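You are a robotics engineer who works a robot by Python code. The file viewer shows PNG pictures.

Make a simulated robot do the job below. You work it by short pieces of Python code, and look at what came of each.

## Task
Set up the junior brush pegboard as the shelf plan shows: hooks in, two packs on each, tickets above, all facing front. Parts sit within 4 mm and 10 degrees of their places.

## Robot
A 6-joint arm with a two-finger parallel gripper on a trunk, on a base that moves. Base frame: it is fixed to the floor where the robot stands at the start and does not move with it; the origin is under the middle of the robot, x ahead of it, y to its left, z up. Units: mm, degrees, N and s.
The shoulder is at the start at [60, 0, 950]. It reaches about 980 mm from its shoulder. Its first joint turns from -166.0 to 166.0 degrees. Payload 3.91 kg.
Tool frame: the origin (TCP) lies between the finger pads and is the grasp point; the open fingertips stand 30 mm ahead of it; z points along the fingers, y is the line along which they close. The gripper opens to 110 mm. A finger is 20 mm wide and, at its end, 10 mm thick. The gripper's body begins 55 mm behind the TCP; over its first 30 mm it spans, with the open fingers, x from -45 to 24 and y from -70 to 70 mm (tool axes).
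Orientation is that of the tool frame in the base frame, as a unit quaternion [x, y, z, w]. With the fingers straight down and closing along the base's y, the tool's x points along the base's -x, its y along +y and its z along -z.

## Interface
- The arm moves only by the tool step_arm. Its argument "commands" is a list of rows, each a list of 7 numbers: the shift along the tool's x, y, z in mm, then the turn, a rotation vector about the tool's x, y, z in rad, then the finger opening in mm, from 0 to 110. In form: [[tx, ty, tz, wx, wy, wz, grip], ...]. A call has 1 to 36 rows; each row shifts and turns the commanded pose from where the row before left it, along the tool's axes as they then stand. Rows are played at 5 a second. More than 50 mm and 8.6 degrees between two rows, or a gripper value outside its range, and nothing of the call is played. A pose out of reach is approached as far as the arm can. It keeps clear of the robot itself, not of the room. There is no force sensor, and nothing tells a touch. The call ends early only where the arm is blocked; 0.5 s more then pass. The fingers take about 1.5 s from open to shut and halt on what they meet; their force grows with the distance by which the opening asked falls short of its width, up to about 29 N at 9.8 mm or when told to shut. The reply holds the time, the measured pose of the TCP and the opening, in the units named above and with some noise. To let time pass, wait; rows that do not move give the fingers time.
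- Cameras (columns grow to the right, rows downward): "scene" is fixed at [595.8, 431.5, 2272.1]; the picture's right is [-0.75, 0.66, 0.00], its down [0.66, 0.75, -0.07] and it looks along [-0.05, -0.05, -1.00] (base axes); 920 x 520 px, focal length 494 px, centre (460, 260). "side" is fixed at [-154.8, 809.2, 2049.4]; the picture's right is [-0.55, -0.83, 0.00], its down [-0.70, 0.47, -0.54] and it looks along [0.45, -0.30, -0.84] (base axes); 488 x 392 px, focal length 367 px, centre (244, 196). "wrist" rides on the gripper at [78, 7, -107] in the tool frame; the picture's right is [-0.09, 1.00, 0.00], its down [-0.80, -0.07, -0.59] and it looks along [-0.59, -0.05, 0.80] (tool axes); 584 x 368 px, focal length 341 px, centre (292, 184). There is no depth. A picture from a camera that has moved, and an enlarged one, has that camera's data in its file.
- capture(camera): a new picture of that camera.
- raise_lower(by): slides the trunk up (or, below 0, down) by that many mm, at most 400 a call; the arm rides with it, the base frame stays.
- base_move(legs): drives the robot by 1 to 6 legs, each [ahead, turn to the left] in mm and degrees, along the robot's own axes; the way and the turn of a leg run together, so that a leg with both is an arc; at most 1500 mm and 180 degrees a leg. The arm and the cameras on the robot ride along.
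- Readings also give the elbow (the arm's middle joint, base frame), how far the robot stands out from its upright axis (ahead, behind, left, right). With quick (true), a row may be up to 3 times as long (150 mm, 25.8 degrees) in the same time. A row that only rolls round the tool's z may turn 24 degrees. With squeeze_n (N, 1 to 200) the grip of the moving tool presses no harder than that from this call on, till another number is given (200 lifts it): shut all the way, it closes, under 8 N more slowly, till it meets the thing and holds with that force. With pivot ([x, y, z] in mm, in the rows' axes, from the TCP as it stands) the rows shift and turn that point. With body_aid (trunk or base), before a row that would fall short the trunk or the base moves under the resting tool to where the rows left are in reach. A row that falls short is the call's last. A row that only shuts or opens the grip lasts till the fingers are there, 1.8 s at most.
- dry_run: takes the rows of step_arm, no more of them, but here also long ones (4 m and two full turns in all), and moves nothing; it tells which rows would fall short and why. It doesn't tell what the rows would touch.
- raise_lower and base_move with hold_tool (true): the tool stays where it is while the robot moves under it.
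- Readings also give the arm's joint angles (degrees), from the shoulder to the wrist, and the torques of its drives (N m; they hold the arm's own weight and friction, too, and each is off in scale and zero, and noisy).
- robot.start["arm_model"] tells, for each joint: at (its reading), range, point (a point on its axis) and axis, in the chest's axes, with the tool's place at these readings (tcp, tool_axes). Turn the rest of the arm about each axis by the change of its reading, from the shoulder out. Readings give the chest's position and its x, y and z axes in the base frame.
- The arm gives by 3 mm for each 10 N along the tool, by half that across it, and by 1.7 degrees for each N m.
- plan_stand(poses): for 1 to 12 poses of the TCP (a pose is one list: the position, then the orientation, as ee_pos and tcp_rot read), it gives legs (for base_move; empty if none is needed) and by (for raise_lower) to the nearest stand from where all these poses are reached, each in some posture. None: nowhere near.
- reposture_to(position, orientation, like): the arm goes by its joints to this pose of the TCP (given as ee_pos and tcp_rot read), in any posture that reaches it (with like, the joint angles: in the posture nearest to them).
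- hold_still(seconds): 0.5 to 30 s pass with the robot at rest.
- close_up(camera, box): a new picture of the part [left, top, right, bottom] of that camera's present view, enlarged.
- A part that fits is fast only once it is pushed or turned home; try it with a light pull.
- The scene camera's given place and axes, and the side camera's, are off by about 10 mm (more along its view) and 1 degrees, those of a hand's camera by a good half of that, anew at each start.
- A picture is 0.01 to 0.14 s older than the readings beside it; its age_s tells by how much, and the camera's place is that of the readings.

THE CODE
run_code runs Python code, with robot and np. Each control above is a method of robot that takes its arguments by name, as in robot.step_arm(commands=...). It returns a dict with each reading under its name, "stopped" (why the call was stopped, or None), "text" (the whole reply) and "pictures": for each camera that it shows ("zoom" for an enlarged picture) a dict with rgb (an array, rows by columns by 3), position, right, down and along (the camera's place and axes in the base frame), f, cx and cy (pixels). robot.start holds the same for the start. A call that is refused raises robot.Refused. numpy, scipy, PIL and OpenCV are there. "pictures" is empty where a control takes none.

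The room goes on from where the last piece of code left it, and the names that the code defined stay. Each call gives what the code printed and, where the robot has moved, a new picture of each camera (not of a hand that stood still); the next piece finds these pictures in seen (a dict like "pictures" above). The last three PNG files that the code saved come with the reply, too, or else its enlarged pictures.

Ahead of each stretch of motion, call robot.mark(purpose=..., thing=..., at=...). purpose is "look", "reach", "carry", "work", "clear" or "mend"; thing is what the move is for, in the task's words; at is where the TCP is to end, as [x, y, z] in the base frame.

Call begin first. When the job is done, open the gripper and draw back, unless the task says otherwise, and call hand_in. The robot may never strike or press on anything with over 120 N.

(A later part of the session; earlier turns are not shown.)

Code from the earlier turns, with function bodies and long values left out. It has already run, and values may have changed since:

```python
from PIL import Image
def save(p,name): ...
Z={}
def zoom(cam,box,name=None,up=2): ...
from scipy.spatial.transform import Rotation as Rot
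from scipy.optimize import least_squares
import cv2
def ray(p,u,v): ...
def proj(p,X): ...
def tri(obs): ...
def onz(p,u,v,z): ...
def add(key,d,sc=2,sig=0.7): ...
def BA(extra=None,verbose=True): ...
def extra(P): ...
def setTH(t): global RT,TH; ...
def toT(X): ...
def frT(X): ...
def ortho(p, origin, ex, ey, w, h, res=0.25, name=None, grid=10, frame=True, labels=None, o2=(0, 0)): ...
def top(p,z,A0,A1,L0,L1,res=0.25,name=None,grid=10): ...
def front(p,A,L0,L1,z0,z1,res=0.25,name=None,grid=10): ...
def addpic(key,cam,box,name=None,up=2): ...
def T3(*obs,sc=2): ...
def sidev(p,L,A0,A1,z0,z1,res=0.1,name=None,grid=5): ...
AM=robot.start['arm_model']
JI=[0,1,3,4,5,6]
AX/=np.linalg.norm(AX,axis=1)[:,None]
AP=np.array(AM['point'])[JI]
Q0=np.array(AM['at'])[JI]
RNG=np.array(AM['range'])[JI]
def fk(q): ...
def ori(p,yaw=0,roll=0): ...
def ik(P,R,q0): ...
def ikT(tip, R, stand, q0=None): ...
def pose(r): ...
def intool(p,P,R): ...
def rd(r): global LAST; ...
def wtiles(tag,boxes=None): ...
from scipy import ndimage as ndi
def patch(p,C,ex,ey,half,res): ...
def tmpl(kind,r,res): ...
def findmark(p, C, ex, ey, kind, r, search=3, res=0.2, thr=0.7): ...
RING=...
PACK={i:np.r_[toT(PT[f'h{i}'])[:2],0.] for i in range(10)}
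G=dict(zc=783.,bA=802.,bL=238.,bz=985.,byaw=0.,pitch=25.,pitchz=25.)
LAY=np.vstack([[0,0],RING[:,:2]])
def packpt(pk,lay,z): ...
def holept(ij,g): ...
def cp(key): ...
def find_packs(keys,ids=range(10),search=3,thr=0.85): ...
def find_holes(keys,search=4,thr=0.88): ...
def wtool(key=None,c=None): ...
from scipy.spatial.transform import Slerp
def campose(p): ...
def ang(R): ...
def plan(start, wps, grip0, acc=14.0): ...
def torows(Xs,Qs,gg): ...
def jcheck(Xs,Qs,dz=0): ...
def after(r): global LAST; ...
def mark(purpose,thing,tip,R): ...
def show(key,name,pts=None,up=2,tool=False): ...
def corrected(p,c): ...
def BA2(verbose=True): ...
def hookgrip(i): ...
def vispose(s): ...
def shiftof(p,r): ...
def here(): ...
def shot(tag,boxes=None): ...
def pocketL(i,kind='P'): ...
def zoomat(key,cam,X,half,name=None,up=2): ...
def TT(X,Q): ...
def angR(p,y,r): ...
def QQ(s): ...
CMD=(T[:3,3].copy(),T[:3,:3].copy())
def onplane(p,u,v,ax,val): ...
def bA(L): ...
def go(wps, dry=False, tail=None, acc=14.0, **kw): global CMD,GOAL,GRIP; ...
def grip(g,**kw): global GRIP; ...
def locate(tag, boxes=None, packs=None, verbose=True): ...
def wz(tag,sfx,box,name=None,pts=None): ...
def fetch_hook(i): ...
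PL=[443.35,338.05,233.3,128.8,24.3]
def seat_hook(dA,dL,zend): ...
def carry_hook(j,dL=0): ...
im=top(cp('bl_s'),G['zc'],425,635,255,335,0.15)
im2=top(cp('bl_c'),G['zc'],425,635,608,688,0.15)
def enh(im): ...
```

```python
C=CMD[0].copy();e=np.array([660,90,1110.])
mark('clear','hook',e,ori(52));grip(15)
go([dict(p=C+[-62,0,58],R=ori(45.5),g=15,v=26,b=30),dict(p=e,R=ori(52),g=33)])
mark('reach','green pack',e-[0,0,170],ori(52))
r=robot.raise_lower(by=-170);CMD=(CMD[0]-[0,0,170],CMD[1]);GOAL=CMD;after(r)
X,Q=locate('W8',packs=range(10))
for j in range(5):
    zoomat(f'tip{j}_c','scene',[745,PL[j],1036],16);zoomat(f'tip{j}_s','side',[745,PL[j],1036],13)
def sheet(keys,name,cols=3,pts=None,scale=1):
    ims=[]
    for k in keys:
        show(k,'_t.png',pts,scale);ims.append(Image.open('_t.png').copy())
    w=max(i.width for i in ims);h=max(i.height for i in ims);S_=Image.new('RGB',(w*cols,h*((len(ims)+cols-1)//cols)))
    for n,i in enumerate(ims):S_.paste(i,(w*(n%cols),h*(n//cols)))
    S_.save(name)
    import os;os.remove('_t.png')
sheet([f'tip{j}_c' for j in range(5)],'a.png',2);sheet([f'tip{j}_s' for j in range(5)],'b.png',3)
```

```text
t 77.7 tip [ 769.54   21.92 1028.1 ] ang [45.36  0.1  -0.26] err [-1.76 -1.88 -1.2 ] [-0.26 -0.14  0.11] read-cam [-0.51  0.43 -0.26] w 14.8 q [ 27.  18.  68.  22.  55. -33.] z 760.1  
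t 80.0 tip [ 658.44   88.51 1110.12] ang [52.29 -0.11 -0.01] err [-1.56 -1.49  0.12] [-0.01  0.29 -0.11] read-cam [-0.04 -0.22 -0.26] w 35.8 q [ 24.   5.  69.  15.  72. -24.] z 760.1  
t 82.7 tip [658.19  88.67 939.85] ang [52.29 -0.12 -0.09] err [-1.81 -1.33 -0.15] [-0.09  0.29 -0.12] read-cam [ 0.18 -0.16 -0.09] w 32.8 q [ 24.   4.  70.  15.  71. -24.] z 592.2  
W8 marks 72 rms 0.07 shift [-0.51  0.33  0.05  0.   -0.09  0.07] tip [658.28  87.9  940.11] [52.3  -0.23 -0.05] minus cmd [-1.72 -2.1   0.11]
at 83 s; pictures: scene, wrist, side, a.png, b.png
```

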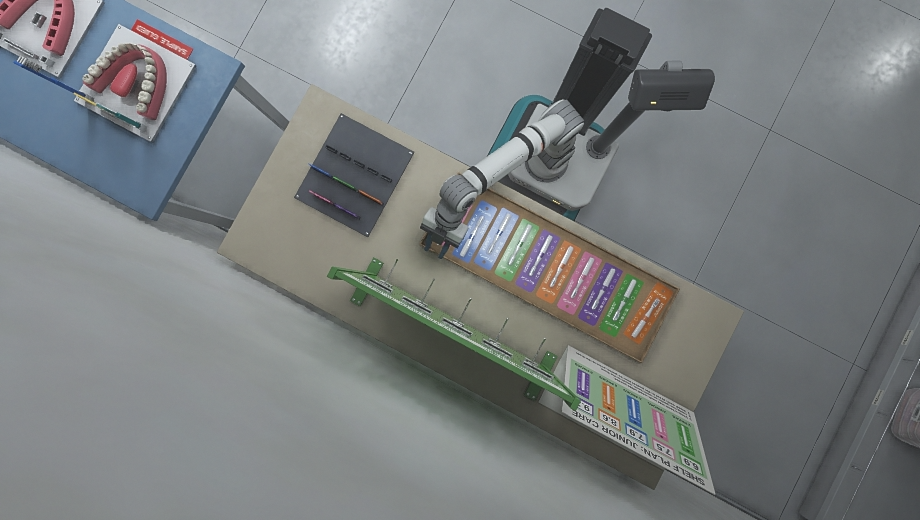

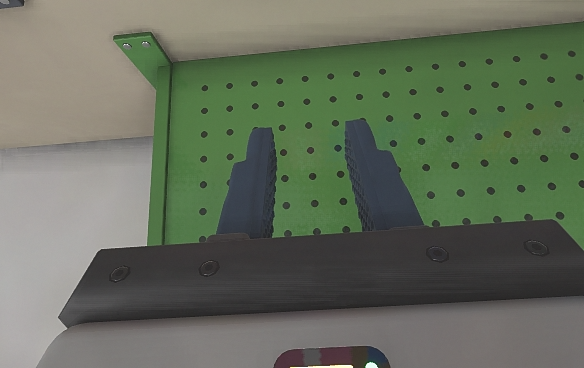

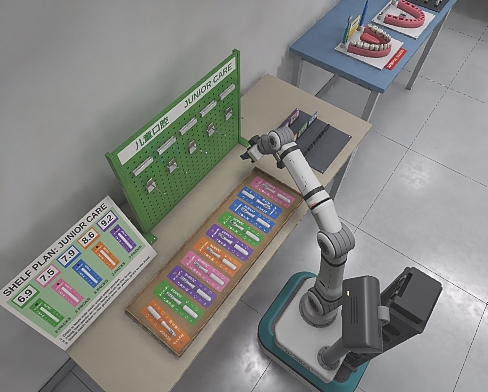

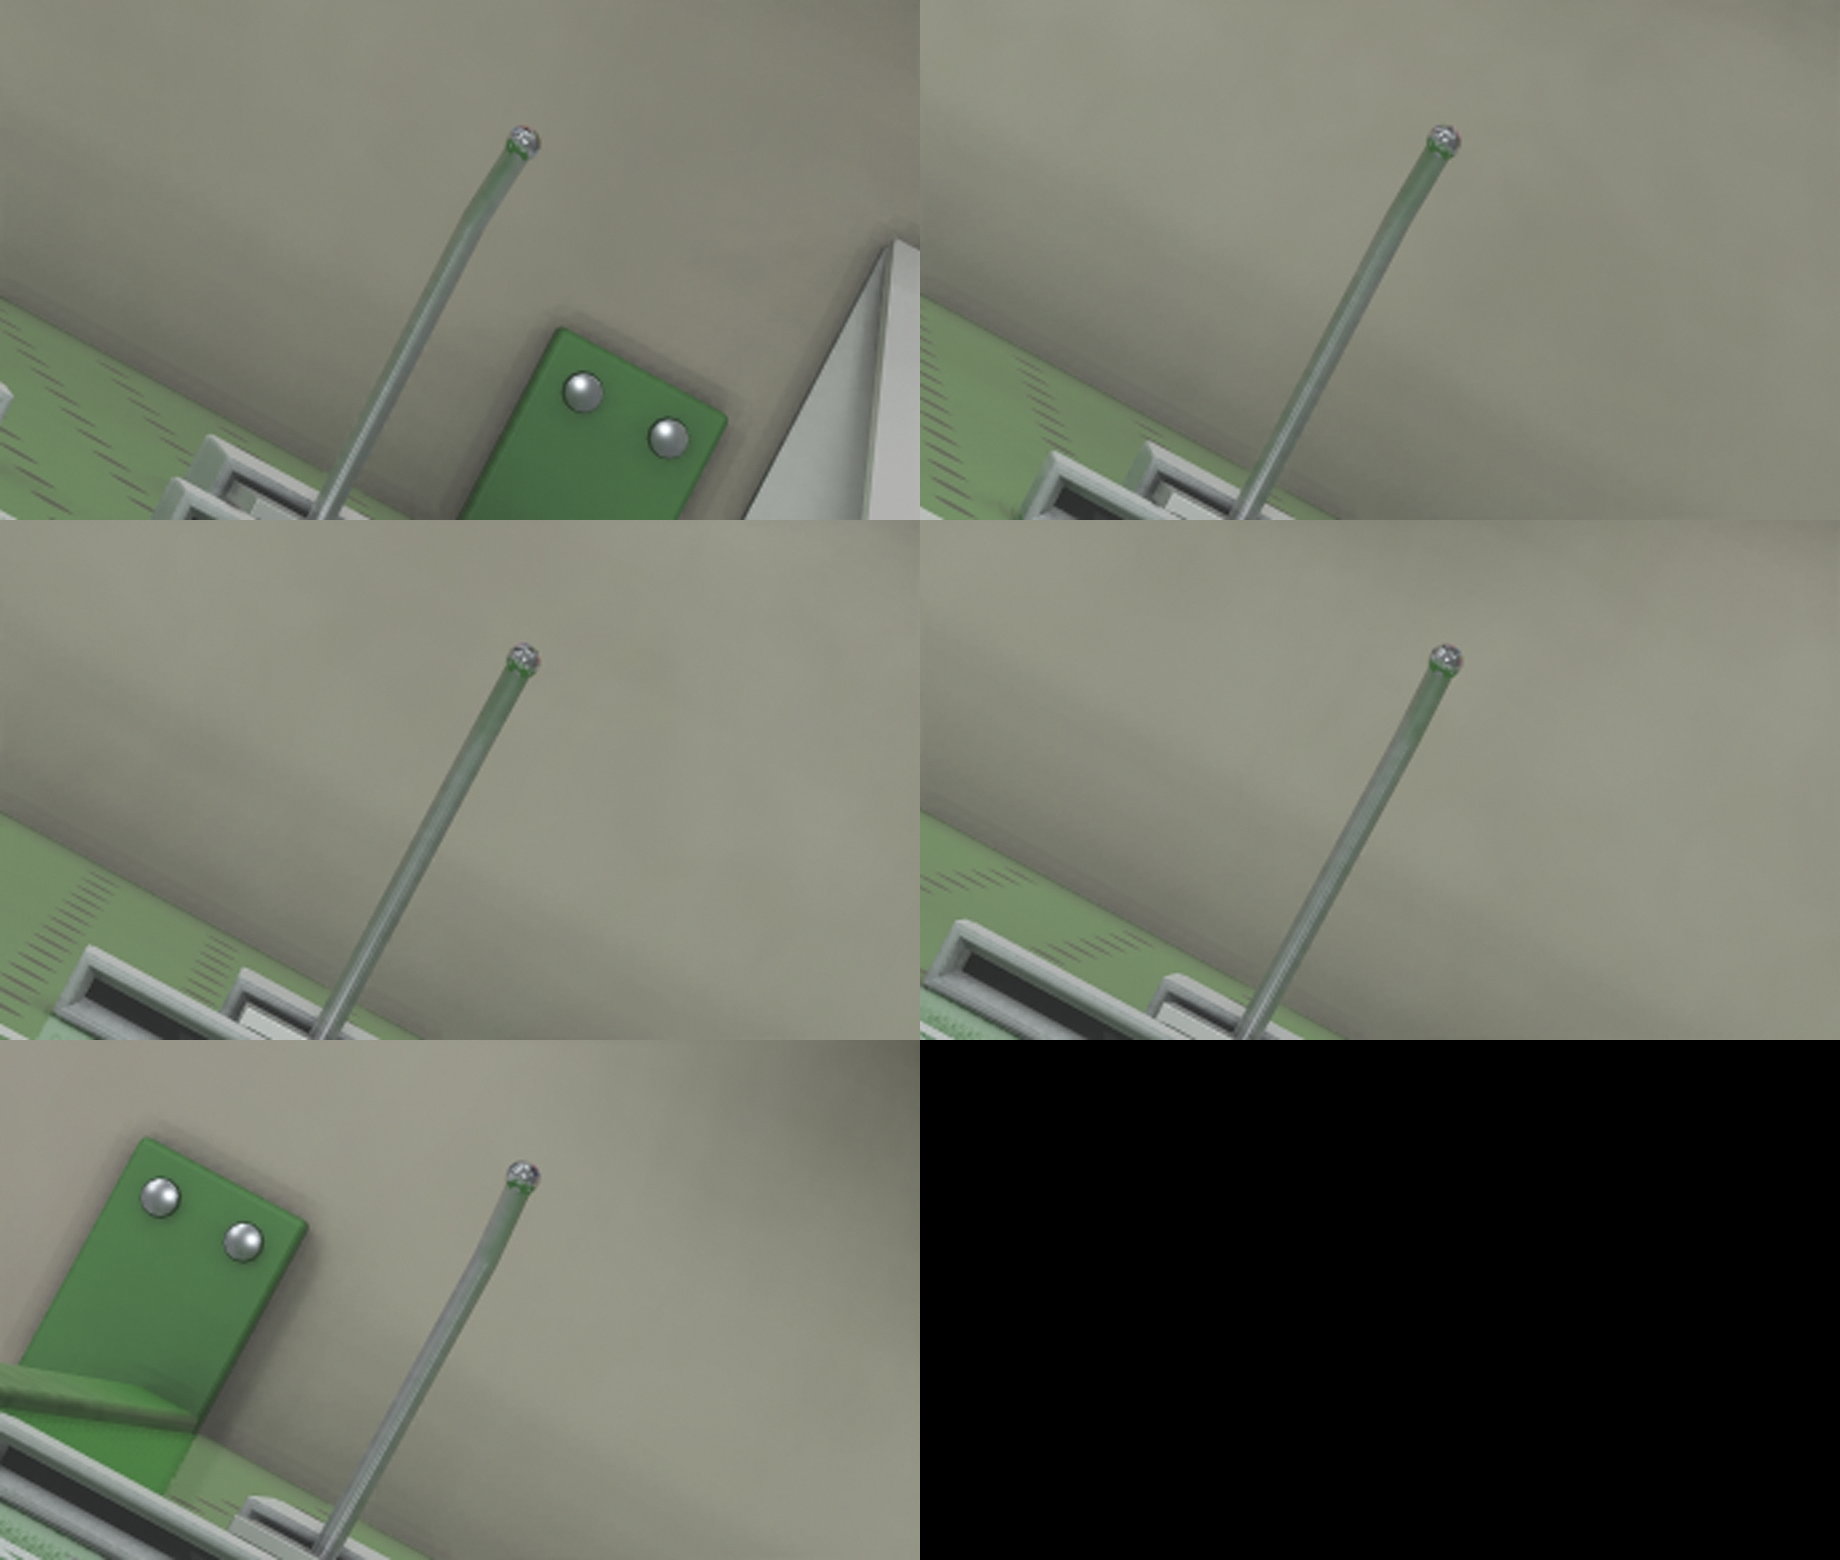

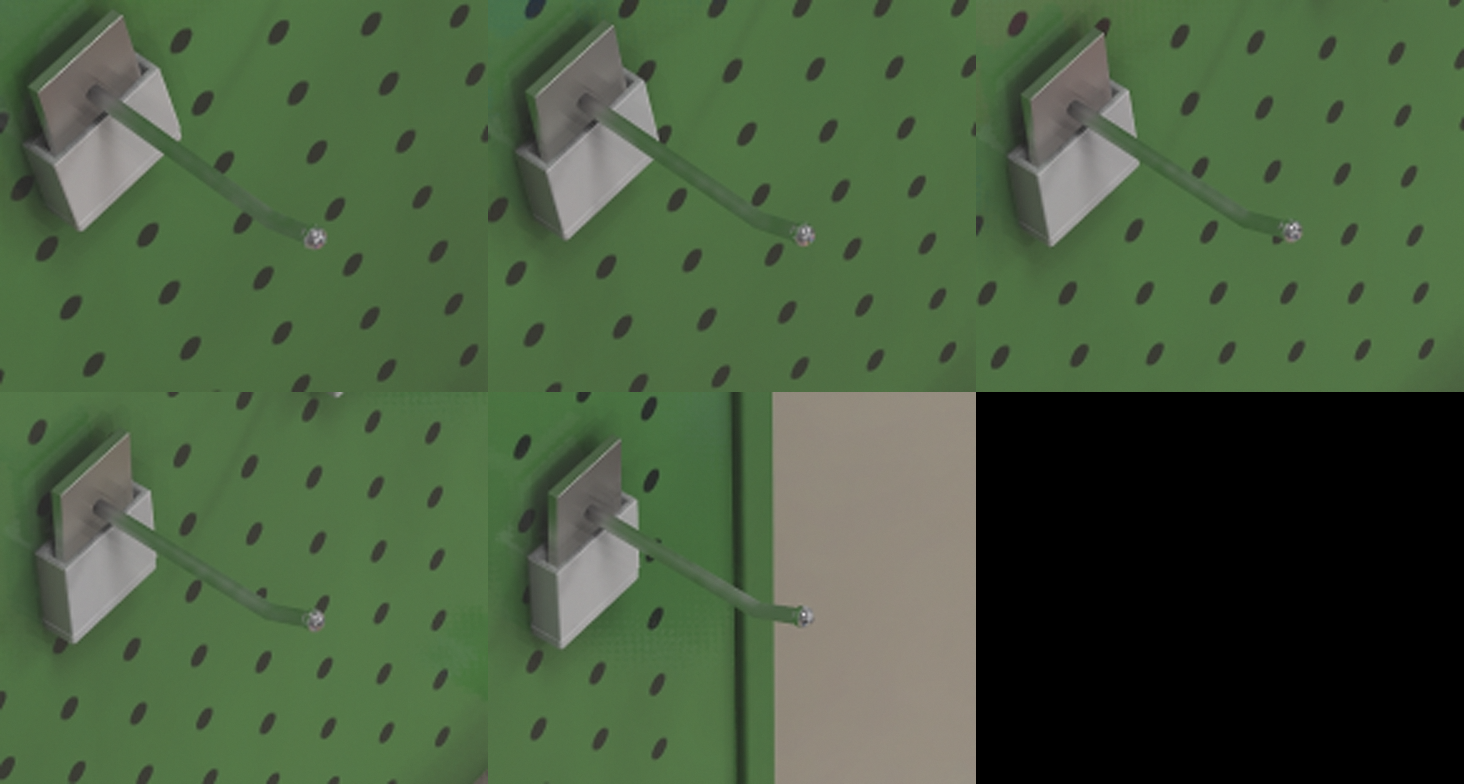

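```python
TIP=[]
for j,(a,b) in enumerate(zip([(523.5,142),(523,141),(523,141),(525,141),(522.5,137.5)],[(315,238),(315.5,235),(314,231),(314.5,229),(315,225.5)])):
    X,r=T3((f'tip{j}_c',*a),(f'tip{j}_s',*b),sc=1);TIP.append(X);print(X,r,PL[j],bA(PL[j])-X[0])
sidev(cp('tip2_s'),TIP[2][1],712,802,1015,1060,0.08,'a.png',2)
PH=8.;GD=103.
def packgrip(i,tilt=PH):
    pk=PACK[i];p=packpt(pk,np.array([-GD,0.]),G['zc']+1.5+10*np.sin(np.radians(tilt)))
    return p,ori(90+tilt,pk[2])
def path_to_pack(i,tilt=PH):
    g,R=packgrip(i,tilt);return g,R
g,R=packgrip(3);print(g)
o=go([dict(p=g+[10,-20,70],R=R,g=33,b=40),dict(p=g+[3,0,22],R=R,v=25)],dry=True)
keep=CMD
for i,j,ph in[(3,0,8),(8,0,8),(6,1,8),(0,1,8),(2,2,12),(5,3,8),(7,4,8),(4,4,8)]:
    g,R=packgrip(i,ph);Lh=TIP[j][1];RH=ori(ph)
    wps=[dict(p=g+[0,0,30],R=R,v=18,b=15),dict(p=[590,g[1]+(Lh-g[1])*.6,890],R=ori(52),b=70),dict(p=[680,Lh,936],R=RH,b=30),dict(p=[712,Lh,936],R=RH,v=16)]
    q0=ik((frT(g-30*R[:,2])-LAST['chest position'])@np.array(LAST['chest axes']).T,np.array(LAST['chest axes'])@RT@R,np.array([0,10,80,0,90,0.]))[0]
    Xs,Qs,_=plan((g,R),wps,0);sv=LAST['joint angles'];LAST['joint angles']=[q0[0],q0[1],0,*q0[2:]];print(i,j,end=' ');jcheck(Xs,Qs);LAST['joint angles']=sv
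```

```text
[ 723.91  442.94 1038.56] [0.19, 0.19] 443.35 75.34199136063148
[ 723.79  337.89 1038.44] [0.22, 0.22] 338.25 75.25844929848608
[ 723.72  233.   1038.65] [0.21, 0.21] 233.2 75.1296183443983
[ 723.39  128.23 1038.46] [0.34, 0.34] 128.2 75.25918053927796
[ 723.23   22.93 1038.69] [0.22, 0.22] 23.2 75.22099782018938
[505.26 292.46 786.84]
joints min [ -5.   0.  70.   0.  71. -24.   0.] max [ 24.   4.  88.  15. 105.   6.   0.] step [4. 1. 5. 4. 6. 4. 0.] end [ -5.   0.  88.   1. 100.   6.   0.] rows 10
every row is in reach
3 0 joints min [-30. -10.  87. -91.  28.   6.   0.] max [ -5.  -0. 105.   1.  99.  96.   0.] step [ 3.  3.  3. 17.  7. 16.  0.] end [-28.  -2. 102. -91.  28.  96.   0.] rows 16
8 0 joints min [-44.  -6.  53. -91.  28.  42.   0.] max [-28.  25. 104.   6. 106.  96.   0.] step [ 3.  4.  5. 15.  7. 13.  0.] end [-28.  -2. 102. -91.  28.  96.   0.] rows 16
6 1 joints min [-31. -13.  75. -96.  14.  29.   0.] max [-13.  10. 110.   4. 100.  98.   0.] step [ 2.  3.  4. 25.  9. 24.  0.] end [-13.  -8. 107. -96.  14.  98.   0.] rows 16
0 1 joints min [-13. -16.  82. -96.  14. -24.   0.] max [ 24.   5. 110.   5. 100.  98.   0.] step [ 4.  3.  3. 36.  9. 36.  0.] end [-13.  -8. 107. -96.  14.  98.   0.] rows 16
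2 2 joints min [  4. -15.  85.  -1.   6. -36.   0.] max [  5.   2. 108.  36. 103.  -4.   0.] step [ 0.  3.  3. 12. 10. 12.  0.] end [  4.  -9. 106.  36.   6. -36.   0.] rows 16
5 3 joints min [-24. -15.  81.  -4.  20. -97.   0.] max [ 21.   5. 109.  93. 100.  24.   0.] step [ 5.  3.  3. 27.  9. 26.  0.] end [ 21.  -6. 106.  93.  20. -97.   0.] rows 16
7 4 joints min [-38. -14.  66.  -6.  33. -95.   0.] max [ 36.  17. 103.  90. 103.  39.   0.] step [ 7.  5.  5. 20.  7. 19.  0.] end [ 34.   1.  98.  90.  34. -95.   0.] rows 19
4 4 joints min [-15. -11.  85.  -1.  34. -95.   0.] max [ 36.   1. 102.  90. 100.  15.   0.] step [ 6.  3.  3. 17.  7. 17.  0.] end [ 34.   1.  98.  90.  34. -95.   0.] rows 16
at 83 s; pictures: scene, wrist, side, a.png
```

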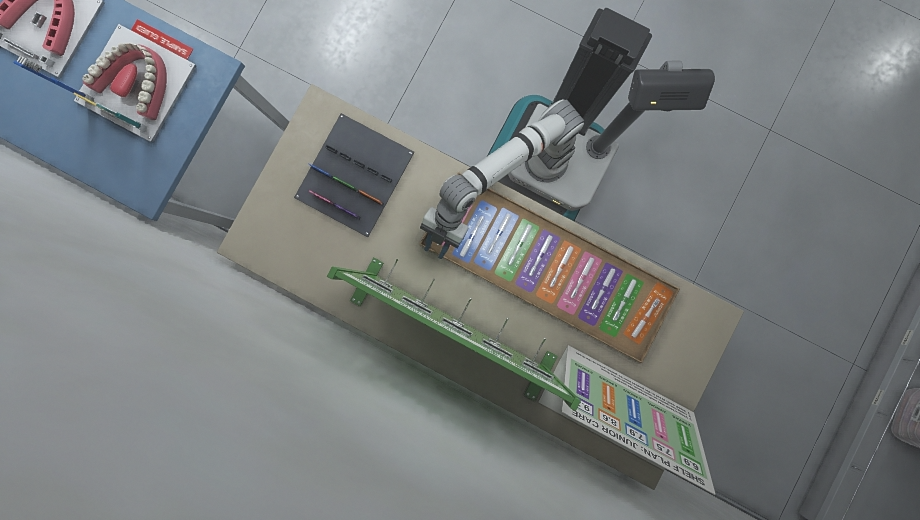

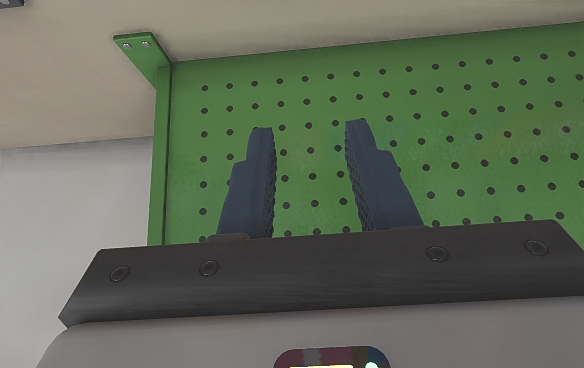

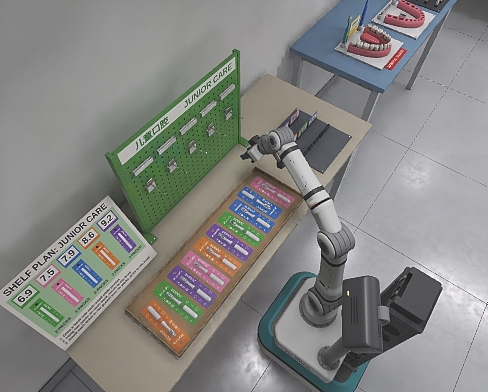

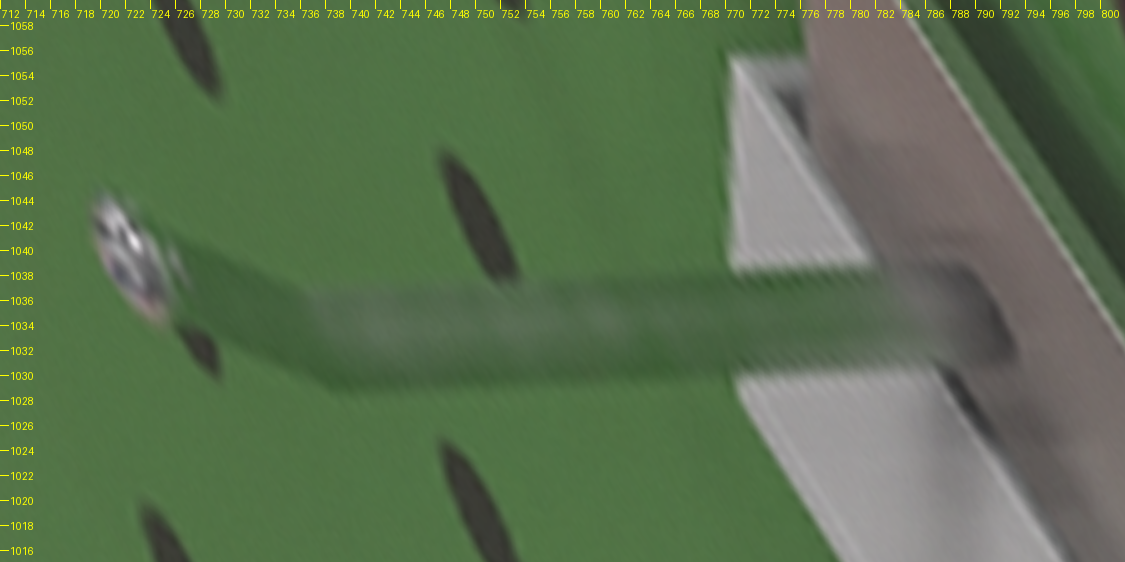

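```python
def fkJ(q):
    R=np.eye(3);t=np.zeros(3);ax=[];pt=[]
    for a,p,d in zip(AX,AP,np.radians(q-Q0)):
        ax.append(R@a);pt.append(R@p+t);Rj=cv2.Rodrigues(a*d)[0];t=t+R@(p-Rj@p);R=R@Rj
    P=R@np.array(AM['tcp'])+t;ax=np.array(ax);pt=np.array(pt)
    return P,R@TA,np.vstack([np.cross(ax,P-pt).T,200*ax.T]),pt
U,_,Vt=np.linalg.svd(np.array(AM['tool_axes']).T);TA=U@Vt
def ik(P,R,q0):
    q=np.array(q0,float)
    for it in range(60):
        p,r,J,_=fkJ(q);e=np.r_[P-p,200*cv2.Rodrigues(R@r.T)[0].ravel()]
        if np.linalg.norm(e)<0.02:break
        dq=np.degrees(np.linalg.solve(J.T@J+4*np.eye(6),J.T@e));q+=dq*min(1,15/max(np.abs(dq).max(),1e-9))
    return q,np.linalg.norm(e)
def jpath(X,Qm,q=None):
    C=np.array(LAST['chest position']);Rc=np.array(LAST['chest axes']).T;U,_,Vt=np.linalg.svd(Rc);Rc=U@Vt
    q=np.array(LAST['joint angles'])[JI] if q is None else q;out=[]
    for x,Q in zip(X,Qm):
        q,e=ik((frT(x-30*Q[:,2])-C)@Rc,Rc.T@RT@Q,q);out.append(np.r_[q,e])
    return np.array(out)
def jcheck(Xs,Qs,q=None):
    o=jpath(Xs,Qs,q);print('joints min',o.min(0).round(0),'max',o.max(0).round(0),'step',np.abs(np.diff(o,axis=0)).max(0).round(0),'end',o[-1].round(0),'rows',len(o)-1);return o
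def plan(start,wps,grip0,acc=14.,q0=None):
    Ps=[np.array(start[0],float)]+[np.array(w['p'],float) for w in wps];Rs=[start[1]];gs=[grip0]
    for w in wps:Rs.append(w.get('R',Rs[-1]));gs.append(w.get('g',gs[-1]))
    n=len(wps);sl=Slerp(range(n+1),Rot.from_matrix(np.array(Rs)))
    ln=np.array([max(np.linalg.norm(Ps[i+1]-Ps[i]),np.degrees(Rot.from_matrix(Rs[i].T@Rs[i+1]).magnitude())*3,1e-3) for i in range(n)])
    def raw(u):
        i=min(int(u),n-1);f=u-i;return Ps[i]*(1-f)+Ps[i+1]*f,sl([min(u,n)])[0],gs[i]*(1-f)+gs[i+1]*f
    pts=[];u=0
    for i in range(n):
        b=wps[i].get('b',0) if i<n-1 else 0;v=wps[i].get('v',42)
        ue=max(u,i+1-min(b/ln[i],0.5 if i else 0.9))
        for s in np.linspace(u,ue,40):pts.append((*raw(s),v))
        if b:
            u=i+1+min(b/ln[i+1],0.5 if i+1<n-1 else 0.9);a,c,e=raw(ue),raw(i+1),raw(u);v2=wps[i+1].get('v',42)
            for t in np.linspace(0,1,24)[1:-1]:
                w=np.array([(1-t)**2,2*t*(1-t),t*t]);rv=w[0]*(c[1].inv()*a[1]).as_rotvec()+w[2]*(c[1].inv()*e[1]).as_rotvec()
                pts.append((w@np.array([a[0],c[0],e[0]]),c[1]*Rot.from_rotvec(rv),w@[a[2],c[2],e[2]],v+(v2-v)*t))
        else:u=i+1
    X=np.array([p[0] for p in pts]);Q=Rot.concatenate([p[1] for p in pts]);g=np.array([p[2] for p in pts]);vm=np.array([p[3] for p in pts],float)
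    T=X-30*Q.as_matrix()[:,:,2];jq=jpath(X,Q.as_matrix(),q0)
    assert jq[:,6].max()<1 and (jq[:,:6]>RNG[:,0]).all() and (jq[:,:6]<RNG[:,1]).all(),('out of reach',jq.min(0),jq.max(0))
    ds=np.maximum.reduce([np.linalg.norm(np.diff(X,axis=0),axis=1),np.linalg.norm(np.diff(T,axis=0),axis=1),np.degrees((Q[:-1].inv()*Q[1:]).magnitude())*5.6,np.abs(np.diff(jq[:,:6],axis=0)).max(1)*3])+1e-6
    v=vm.copy();v[0]=min(v[0],4);v[-1]=min(v[-1],2)
    for i in range(1,len(v)):v[i]=min(v[i],np.sqrt(v[i-1]**2+2*acc*ds[i-1]))
    for i in range(len(v)-2,-1,-1):v[i]=min(v[i],np.sqrt(v[i+1]**2+2*acc*ds[i]))
    t=np.r_[0,np.cumsum(ds/((v[1:]+v[:-1])/2))];N=max(1,int(np.ceil(t[-1])));ts=np.linspace(0,t[-1],N+1)
    Xs=np.stack([np.interp(ts,t,X[:,k]) for k in range(3)],1);Qs=Slerp(t,Q)(np.clip(ts,0,t[-1])).as_matrix();gg=np.interp(ts,t,g)
    return Xs,Qs,gg
g,R=packgrip(3)
mark('reach','green pack',g,R)
go([dict(p=g+[10,-20,70],R=R,g=33,b=40),dict(p=g+[1,1,18],R=R,v=25)])
X,Q=locate('W9',packs=range(10));wz('W9','z',[207,20,407,160],'a.png')
```

```text
t 85.3 tip [504.63 291.16 805.74] ang [98.   -0.06  0.16] err [-1.62 -2.3   0.9 ] [ 0.16 -0.    0.06] read-cam [ 0.27 -0.03 -0.26] w 32.8 q [-5. -0. 89.  1. 99.  5.] z 592.2  
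W9 marks 16 rms 0.09 shift [-0.73  0.9   0.21 -0.01 -0.06  0.01] tip [505.46 290.17 805.99] [98.   -0.1   0.11] minus cmd [-0.8  -3.29  1.15]
at 85 s; pictures: scene, wrist, side, a.png
```

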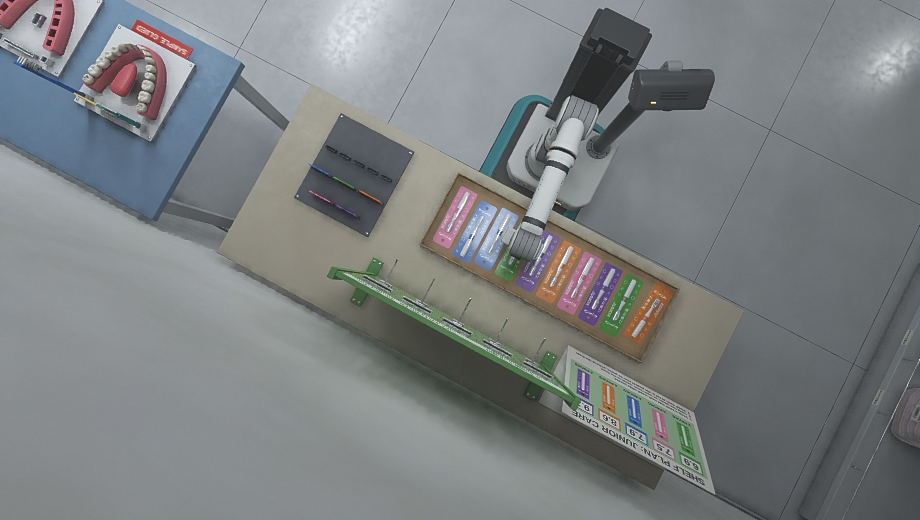

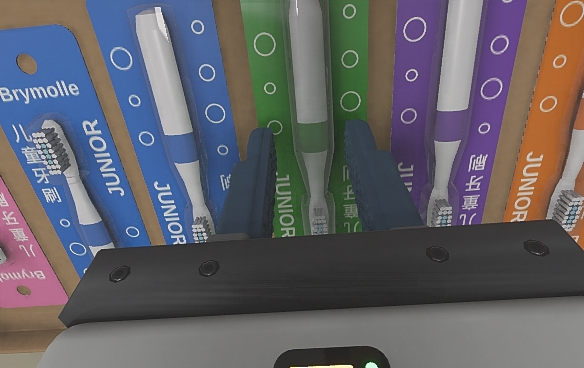

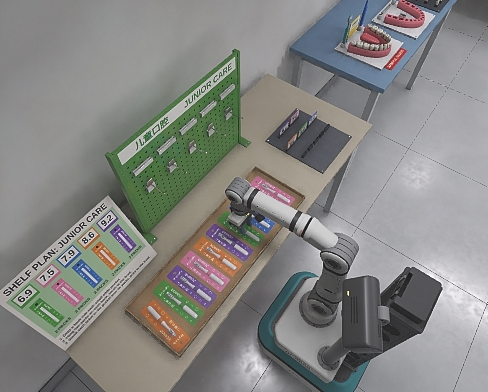

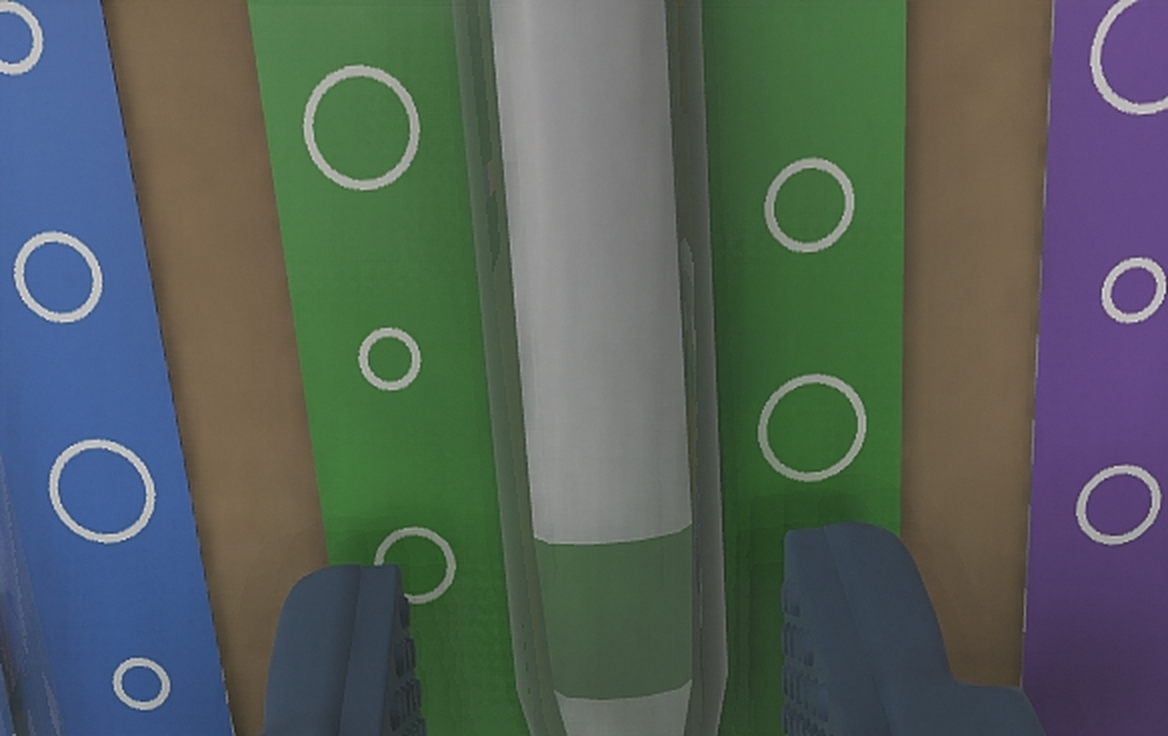

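```python
BT=X-CMD[0]
go([dict(p=g-BT,R=R,g=30,v=9)])
X,Q=locate('W10',packs=[2,3,4])
grip(0,squeeze_n=20)
def cardpose(tag,guess,boxes=None,search=3,verbose=True):
    # pose of the held card in the tool frame, from its printed rings; card axes: u to the hole, v left, n out of the face
    ks=[]
    for i,b in enumerate(boxes or [[200,0,310,100],[300,0,410,100],[200,50,310,150],[300,50,410,150]]):
        k=f'{tag}_r{i}';addpic(k,'wrist',b);ks.append(k)
    P,R=np.array(guess[0],float),guess[1].copy()
    for it in range(2):
        ob=[]
        for k in ks:
            w=wtool(k)
            for j in range(1,8):
                m=findmark(w,P+R@np.r_[LAY[j],0],R[:,0],R[:,1],'ring',RING[j-1,2],search if it==0 else 1.2,res=0.15,thr=0.8)
                if m is not None and (it==0 or m[1]>0.88):ob.append((w,j,m[0]))
        if len({o[1] for o in ob})<3:print('too few rings',[o[1] for o in ob]);return None
        c0=np.array([-GD,0,0.]);Pg=guess[0]+guess[1]@c0
        def un(x):
            Rn=guess[1]@cv2.Rodrigues(np.radians(x[3:]))[0];return Pg+x[:3]-Rn@c0,Rn
        def f(x):
            Pn,Rn=un(x);return np.r_[np.array([(proj(w,Pn+Rn@np.r_[LAY[j],0])-uv)/0.25 for w,j,uv in ob]).ravel(),x/np.array([3,3,3,3,3,3])]
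        s=least_squares(f,np.zeros(6));P,R=un(s.x)
    if verbose:print('rings',sorted({o[1] for o in ob}),'rms px',round(float(np.sqrt(np.mean(s.fun[:-6]**2))*.25),2),'change',s.x,'hole in tool',P)
    return P,R
def card_guess(i,X,Q):
    pk=PACK[i];Rk=Rot.from_euler('z',pk[2],degrees=True).as_matrix();return (np.r_[pk[:2],G['zc']]-(X-30*Q[:,2]))@Q,Q.T@Rk
CG=card_guess(3,X,Q);print(CG[0]);CARD=cardpose('W11',CG)
addpic('tmp','wrist',[207,20,407,190]);show('tmp','a.png')
```

```text
t 86.3 tip [503.4  293.5  786.62] ang [98.02 -0.12  0.19] err [-2.66 -2.25  0.93] [0.19 0.02 0.  ] read-cam [ 0.02 -0.76  0.16] w 29.9 q [-5. -1. 92.  1. 96.  6.] z 592.2  
W10 marks 12 rms 0.45 shift [-0.22  1.94  0.64 -0.01 -0.03  0.  ] tip [505.39 293.01 786.98] [98.01 -0.13  0.17] minus cmd [-0.67 -2.74  1.29]
t 87.8 tip [503.55 292.51 786.9 ] ang [97.88 -0.12  0.04] err [-2.51 -3.25  1.21] [ 0.04 -0.12 -0.  ] read-cam [-0.33  0.1   0.07] w 19.9 q [-5. -1. 92.  1. 96.  6.] z 592.1  
[-102.29   -0.54   18.66]
rings [3, 6, 7] rms px 0.01 change [-0.05  0.4   0.13 -0.02  0.18  0.13] hole in tool [-102.38    0.09   19.12]
at 88 s; pictures: scene, wrist, side, a.png
```

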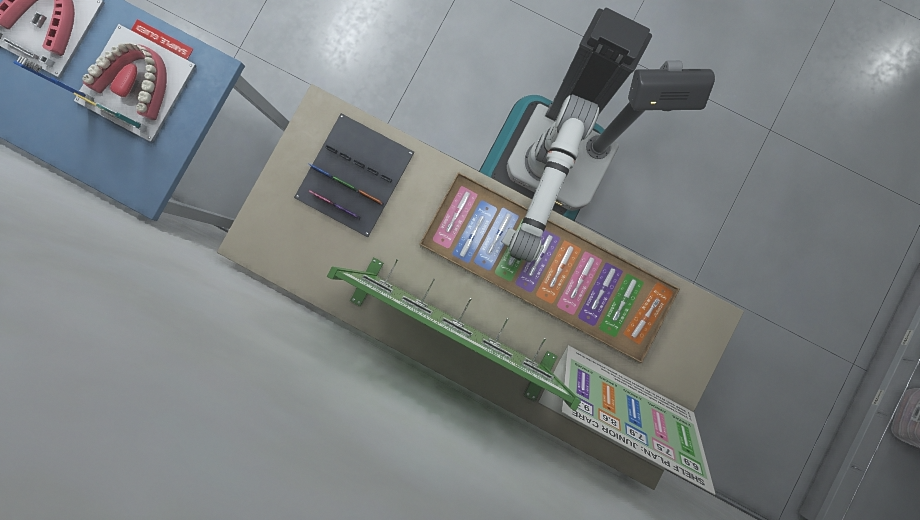

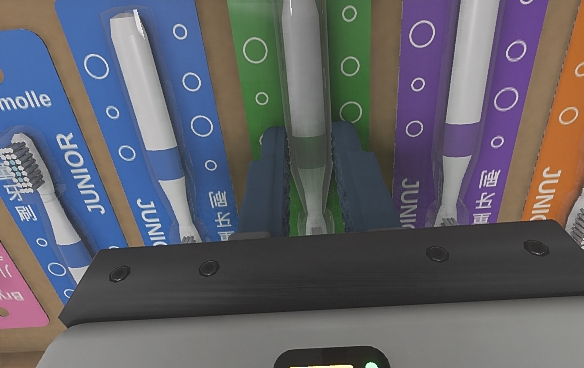

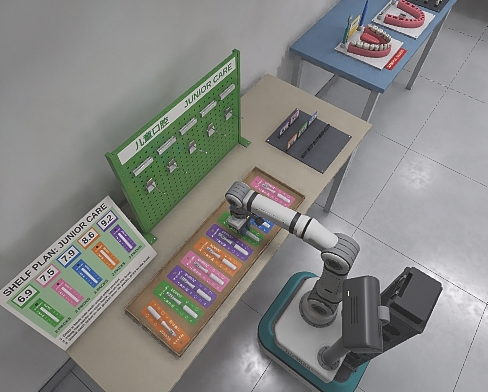

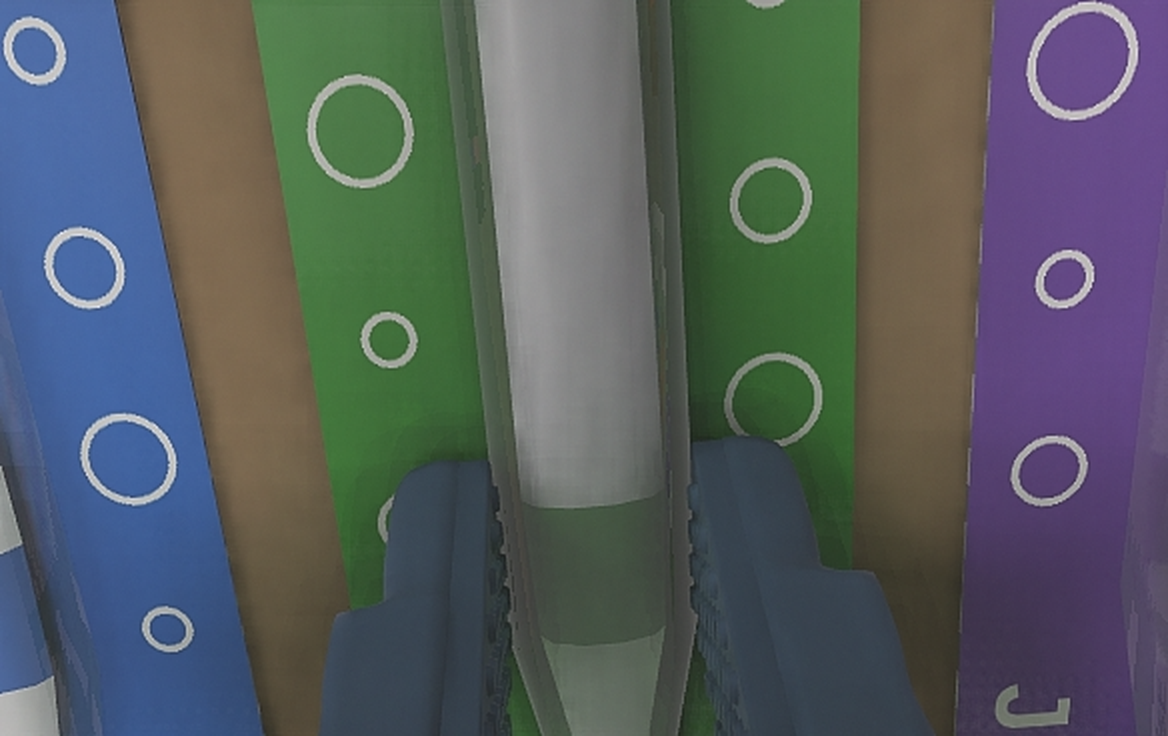

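```python
RCW=np.array([[0,0,1],[0,1,0],[-1,0,0.]]).T
def hangpose(hole,card,lean=0):
    R=Rot.from_euler('y',lean,degrees=True).as_matrix()@RCW@card[1].T
    return np.array(hole)-R@card[0]+30*R[:,2],R
BH=np.array([-1.5,-2.,0.5])
def carry_wps(j,card,lean=0):
    g,R=CMD;pre,RH=hangpose(TIP[j]+[-12,0,0.4],card,lean);pre=pre-BH
    return [dict(p=g+[0,0,30],R=R,g=0,v=16,b=15),dict(p=[590,g[1]+(pre[1]-g[1])*.6,890],R=ori(52),b=70),dict(p=pre+[-30,0,0],R=RH,b=25),dict(p=pre,R=RH,v=14)],pre,RH
def sight(j,tag):
    global CARD
    X,Q=locate(tag,[[x,y,x+190,y+120] for y in(0,112) for x in(0,60,350,394)])
    c=cardpose(tag,CARD)
    if c is not None:CARD=c
    h=X-30*Q[:,2]+Q@CARD[0];print('hole',h,'minus tip',h-TIP[j],'card axes',(Q@CARD[1])[:,0]*57.3,(Q@CARD[1])[:,1]*57.3)
    th=np.linspace(0,2*np.pi,9)[:-1];ring=[frT(h+Q@CARD[1]@[4.7*np.cos(t),4.7*np.sin(t),0]) for t in th]
    top_=[frT(h+Q@CARD[1]@[16,s,0]) for s in(-22,0,22)]
    zoomat(tag+'_c','scene',h+[8,0,0],16);zoomat(tag+'_s','side',h+[5,0,0],12)
    show(tag+'_s','a.png',ring+[frT(TIP[j])]);show(tag+'_c','b.png',top_+[frT(TIP[j])],1)
    return h
wps,pre,RH=carry_wps(0,CARD);print(pre,ang(RH));go(wps,dry=True)
mark('carry','green pack',pre+[62,0,-6],RH)
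go(wps)
h=sight(0,'G0')
```

```text
[710.24 445.09 935.55] [7.83 0.19 0.14]
joints min [-30. -10.  87. -92.  28.   6.   0.] max [ -5.  -0. 105.   1.  99.  96.   0.] step [ 3.  2.  3. 14.  7. 13.  0.] end [-29.  -2. 102. -92.  28.  96.   0.] rows 17
every row is in reach
t 91.7 tip [708.33 443.35 935.37] ang [8.2  0.22 0.26] err [-1.91 -1.74 -0.18] [0.11 0.37 0.04] read-cam [ 0.02 -0.46 -0.55] w 19.9 q [-28.  -3. 102. -91.  28.  96.] z 592.2  
G0 marks 43 rms 0.28 shift [-0.89 -1.04 -0.86 -0.02 -0.01 -0.06] tip [708.04 442.54 934.01] [8.18 0.19 0.21] minus cmd [-2.2  -2.55 -1.54]
too few rings [7, 6]
hole [ 711.85  442.28 1036.9 ] minus tip [-12.06  -0.67  -1.66] card axes [ 0.36 -0.07 57.3 ] [-0.   57.3   0.07]
at 92 s; pictures: scene, wrist, side, a.png, b.png
```

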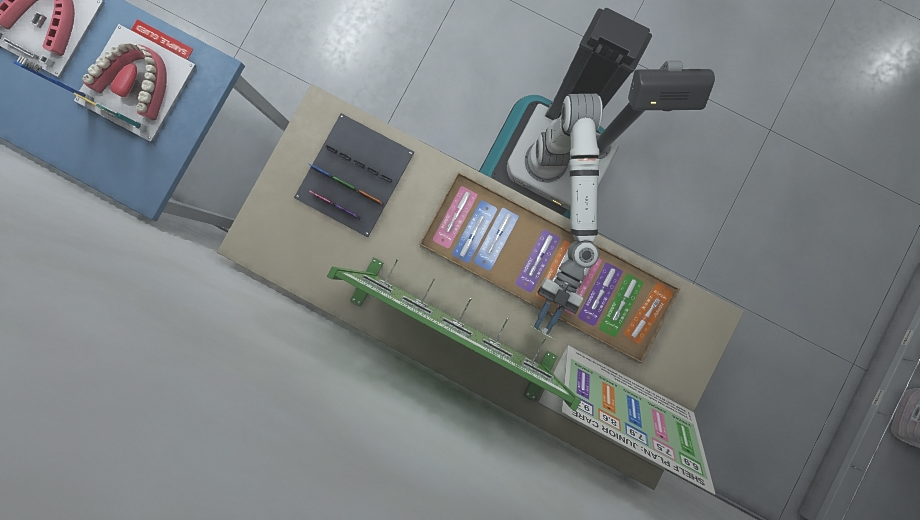

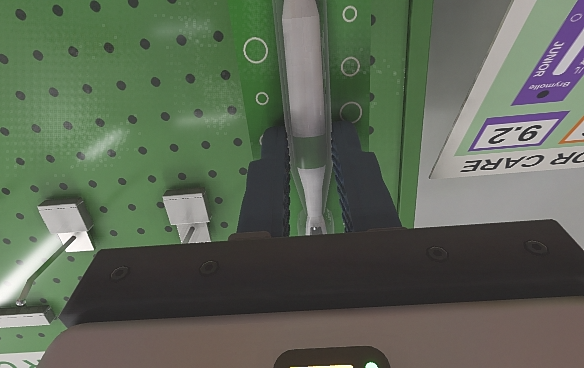

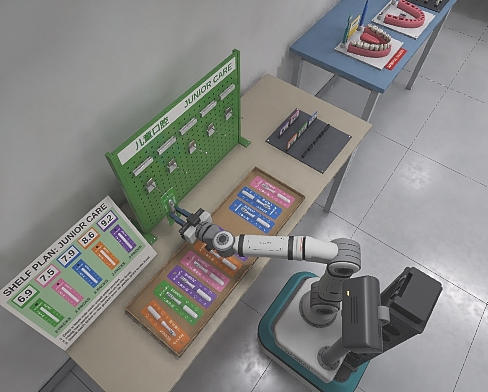

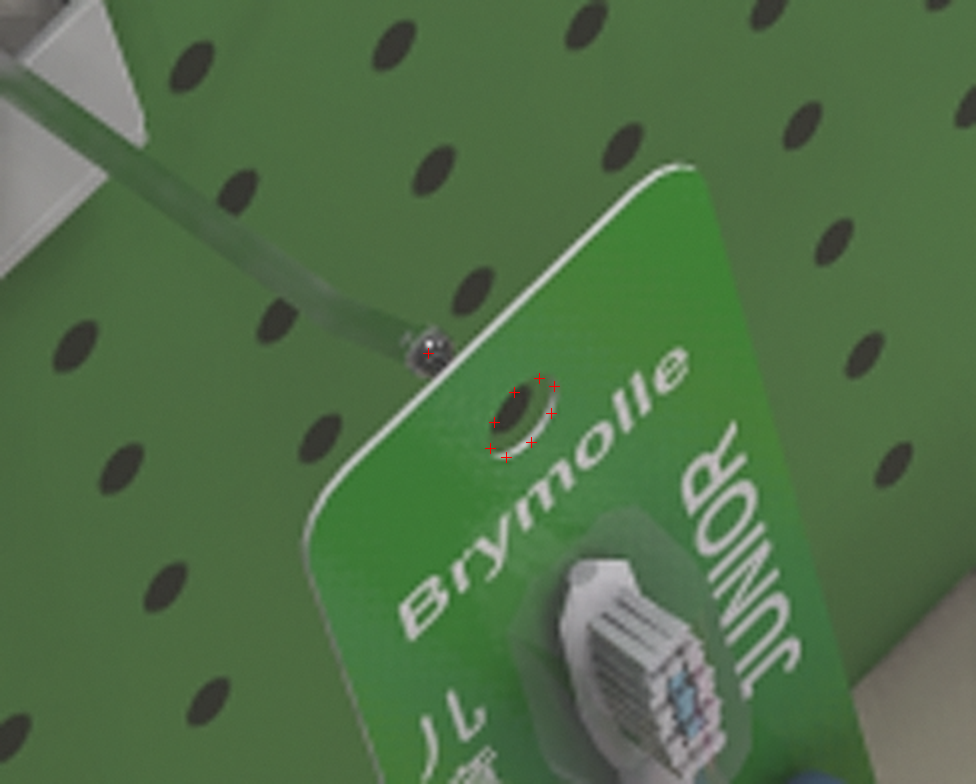

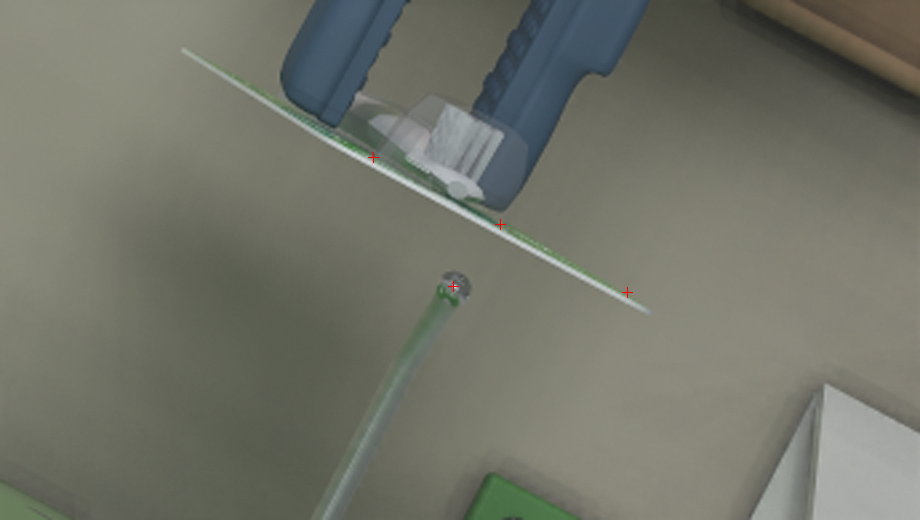

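```python
def cardpose(tag,guess,verbose=True):
    ks=[]
    for i,b in enumerate([[222,0,382,100],[222,55,382,155]]):
        k=f'{tag}_r{i}';addpic(k,'wrist',b);ks.append(k)
    W=[wtool(k) for k in ks];IM=[cv2.GaussianBlur(w['rgb'].min(2).astype(np.float32),(0,0),0.8) for w in W]
    P,R=np.array(guess[0],float),guess[1].copy();c0=np.array([-GD,0,0.]);Pg=guess[0]+guess[1]@c0
    def un(x):
        Rn=guess[1]@cv2.Rodrigues(np.radians(x[3:]))[0];return Pg+x[:3]-Rn@c0,Rn
    x=np.zeros(6)
    for it,hw in enumerate([2.0,1.2,0.8,0.8]):
        ob=[];rs=np.arange(-hw-.7,hw+.71,0.05)
        for w,im in zip(W,IM):
            for j in(2,3,4,6,7):
                for t in np.linspace(0,2*np.pi,25)[:-1]:
                    rr=RING[j-1,2]+rs;uv=proj(w,P+np.c_[LAY[j,0]+rr*np.cos(t),LAY[j,1]+rr*np.sin(t),0*rr]@R.T)
                    if uv.min()<1 or uv[:,0].max()>im.shape[1]-1 or uv[:,1].max()>im.shape[0]-1:continue
                    v=ndi.map_coordinates(im,[uv[:,1]-.5,uv[:,0]-.5],order=1);sc=v[14:-14]-np.maximum(v[:-28],v[28:]);m=sc.argmax()
                    if sc[m]<14 or m in(0,len(sc)-1) or abs(v[m]-v[m+28])>0.5*sc[m]:continue
                    wt=np.clip(v[m:m+29]-max(v[m],v[m+28])-0.3*sc[m],0,None);ob.append((w['position'],ray(w,*(wt@uv[m:m+29]/wt.sum()))[1],j))
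        if len(ob)<30:print('too few ring points',len(ob));return None
        O=np.array([o[0] for o in ob]);D=np.array([o[1] for o in ob]);J=np.array([o[2] for o in ob])
        def f(y):
            Pn,Rn=un(y[:6]);o=(O-Pn)@Rn;d=D@Rn;p=o-d*(o[:,2]/d[:,2])[:,None]
            return np.r_[(np.linalg.norm(p[:,:2]-LAY[J],axis=1)-RR[J]-y[6:][J])/0.06,y[:6]/3,y[6:]/0.2]
        s=least_squares(f,np.r_[x,np.zeros(8)],loss='cauchy',f_scale=1.5 if it>1 else 5);x=s.x[:6];P,R=un(x)
    if verbose:print('ring points',np.bincount(J,minlength=8),'median mm',round(float(np.median(np.abs(s.fun[:len(J)])))*.06,3),'change',x,'hole in tool',P)
    return P,R
RR=np.r_[0,RING[:,2]]
c=cardpose('G0b',CARD)
def thread_wps(j,h,Aend):
    # h: measured hole; returns commanded fingertip waypoints
    off=CMD[0]-h;t=TIP[j];Lr=lambda A:t[1]+(A-t[0])*0.002;zr=lambda A:t[2]-5.8+(A-t[0]-14.8)*0.047
    P=lambda A,z:np.array([A,Lr(A),z])+off
    return [dict(p=P(t[0]-6.5,t[2]+.5),v=4,b=1),dict(p=P(t[0]+0.3,t[2]+.5),v=4,b=1),dict(p=P(t[0]+14.5,t[2]-5.5),v=5,b=2),dict(p=P(Aend-2,zr(Aend)),v=10,b=2),dict(p=P(Aend,zr(Aend)-2.2),v=4)]
TW=thread_wps(0,h,777.)
go(TW[:2]+[dict(p=TW[1]['p']*0.65+TW[2]['p']*0.35,v=4)])
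h2=sight(0,'G1')
```

```text
ring points [ 0  0 19 46 24  0 38 32] median mm 0.008 change [-0.09 -0.01  0.03 -0.07 -0.13 -0.18] hole in tool [-102.43   -0.24   18.91]
t 93.1 tip [727.51 443.4  935.33] ang [8.22 0.12 0.31] err [-0.06 -2.37 -0.28] [ 0.17  0.4  -0.07] read-cam [ 0.58 -0.38 -0.34] w 19.9 q [-27.  -0. 100. -91.  27.  96.] z 592.2  
G1 marks 43 rms 0.39 shift [-0.19 -1.06 -1.49 -0.01  0.01 -0.12] tip [726.68 443.37 933.71] [8.21 0.07 0.2 ] minus cmd [-0.89 -2.4  -1.9 ]
ring points [ 0  0 19 46 24  0 38 32] median mm 0.009 change [-0.08 -0.01  0.03 -0.06 -0.13 -0.18] hole in tool [-102.43   -0.24   18.93]
hole [ 730.36  442.77 1036.67] minus tip [ 6.45 -0.17 -1.89] card axes [ 0.26 -0.24 57.3 ] [ 0.18 57.3   0.24]
at 93 s; pictures: scene, wrist, side, a.png, b.png
```

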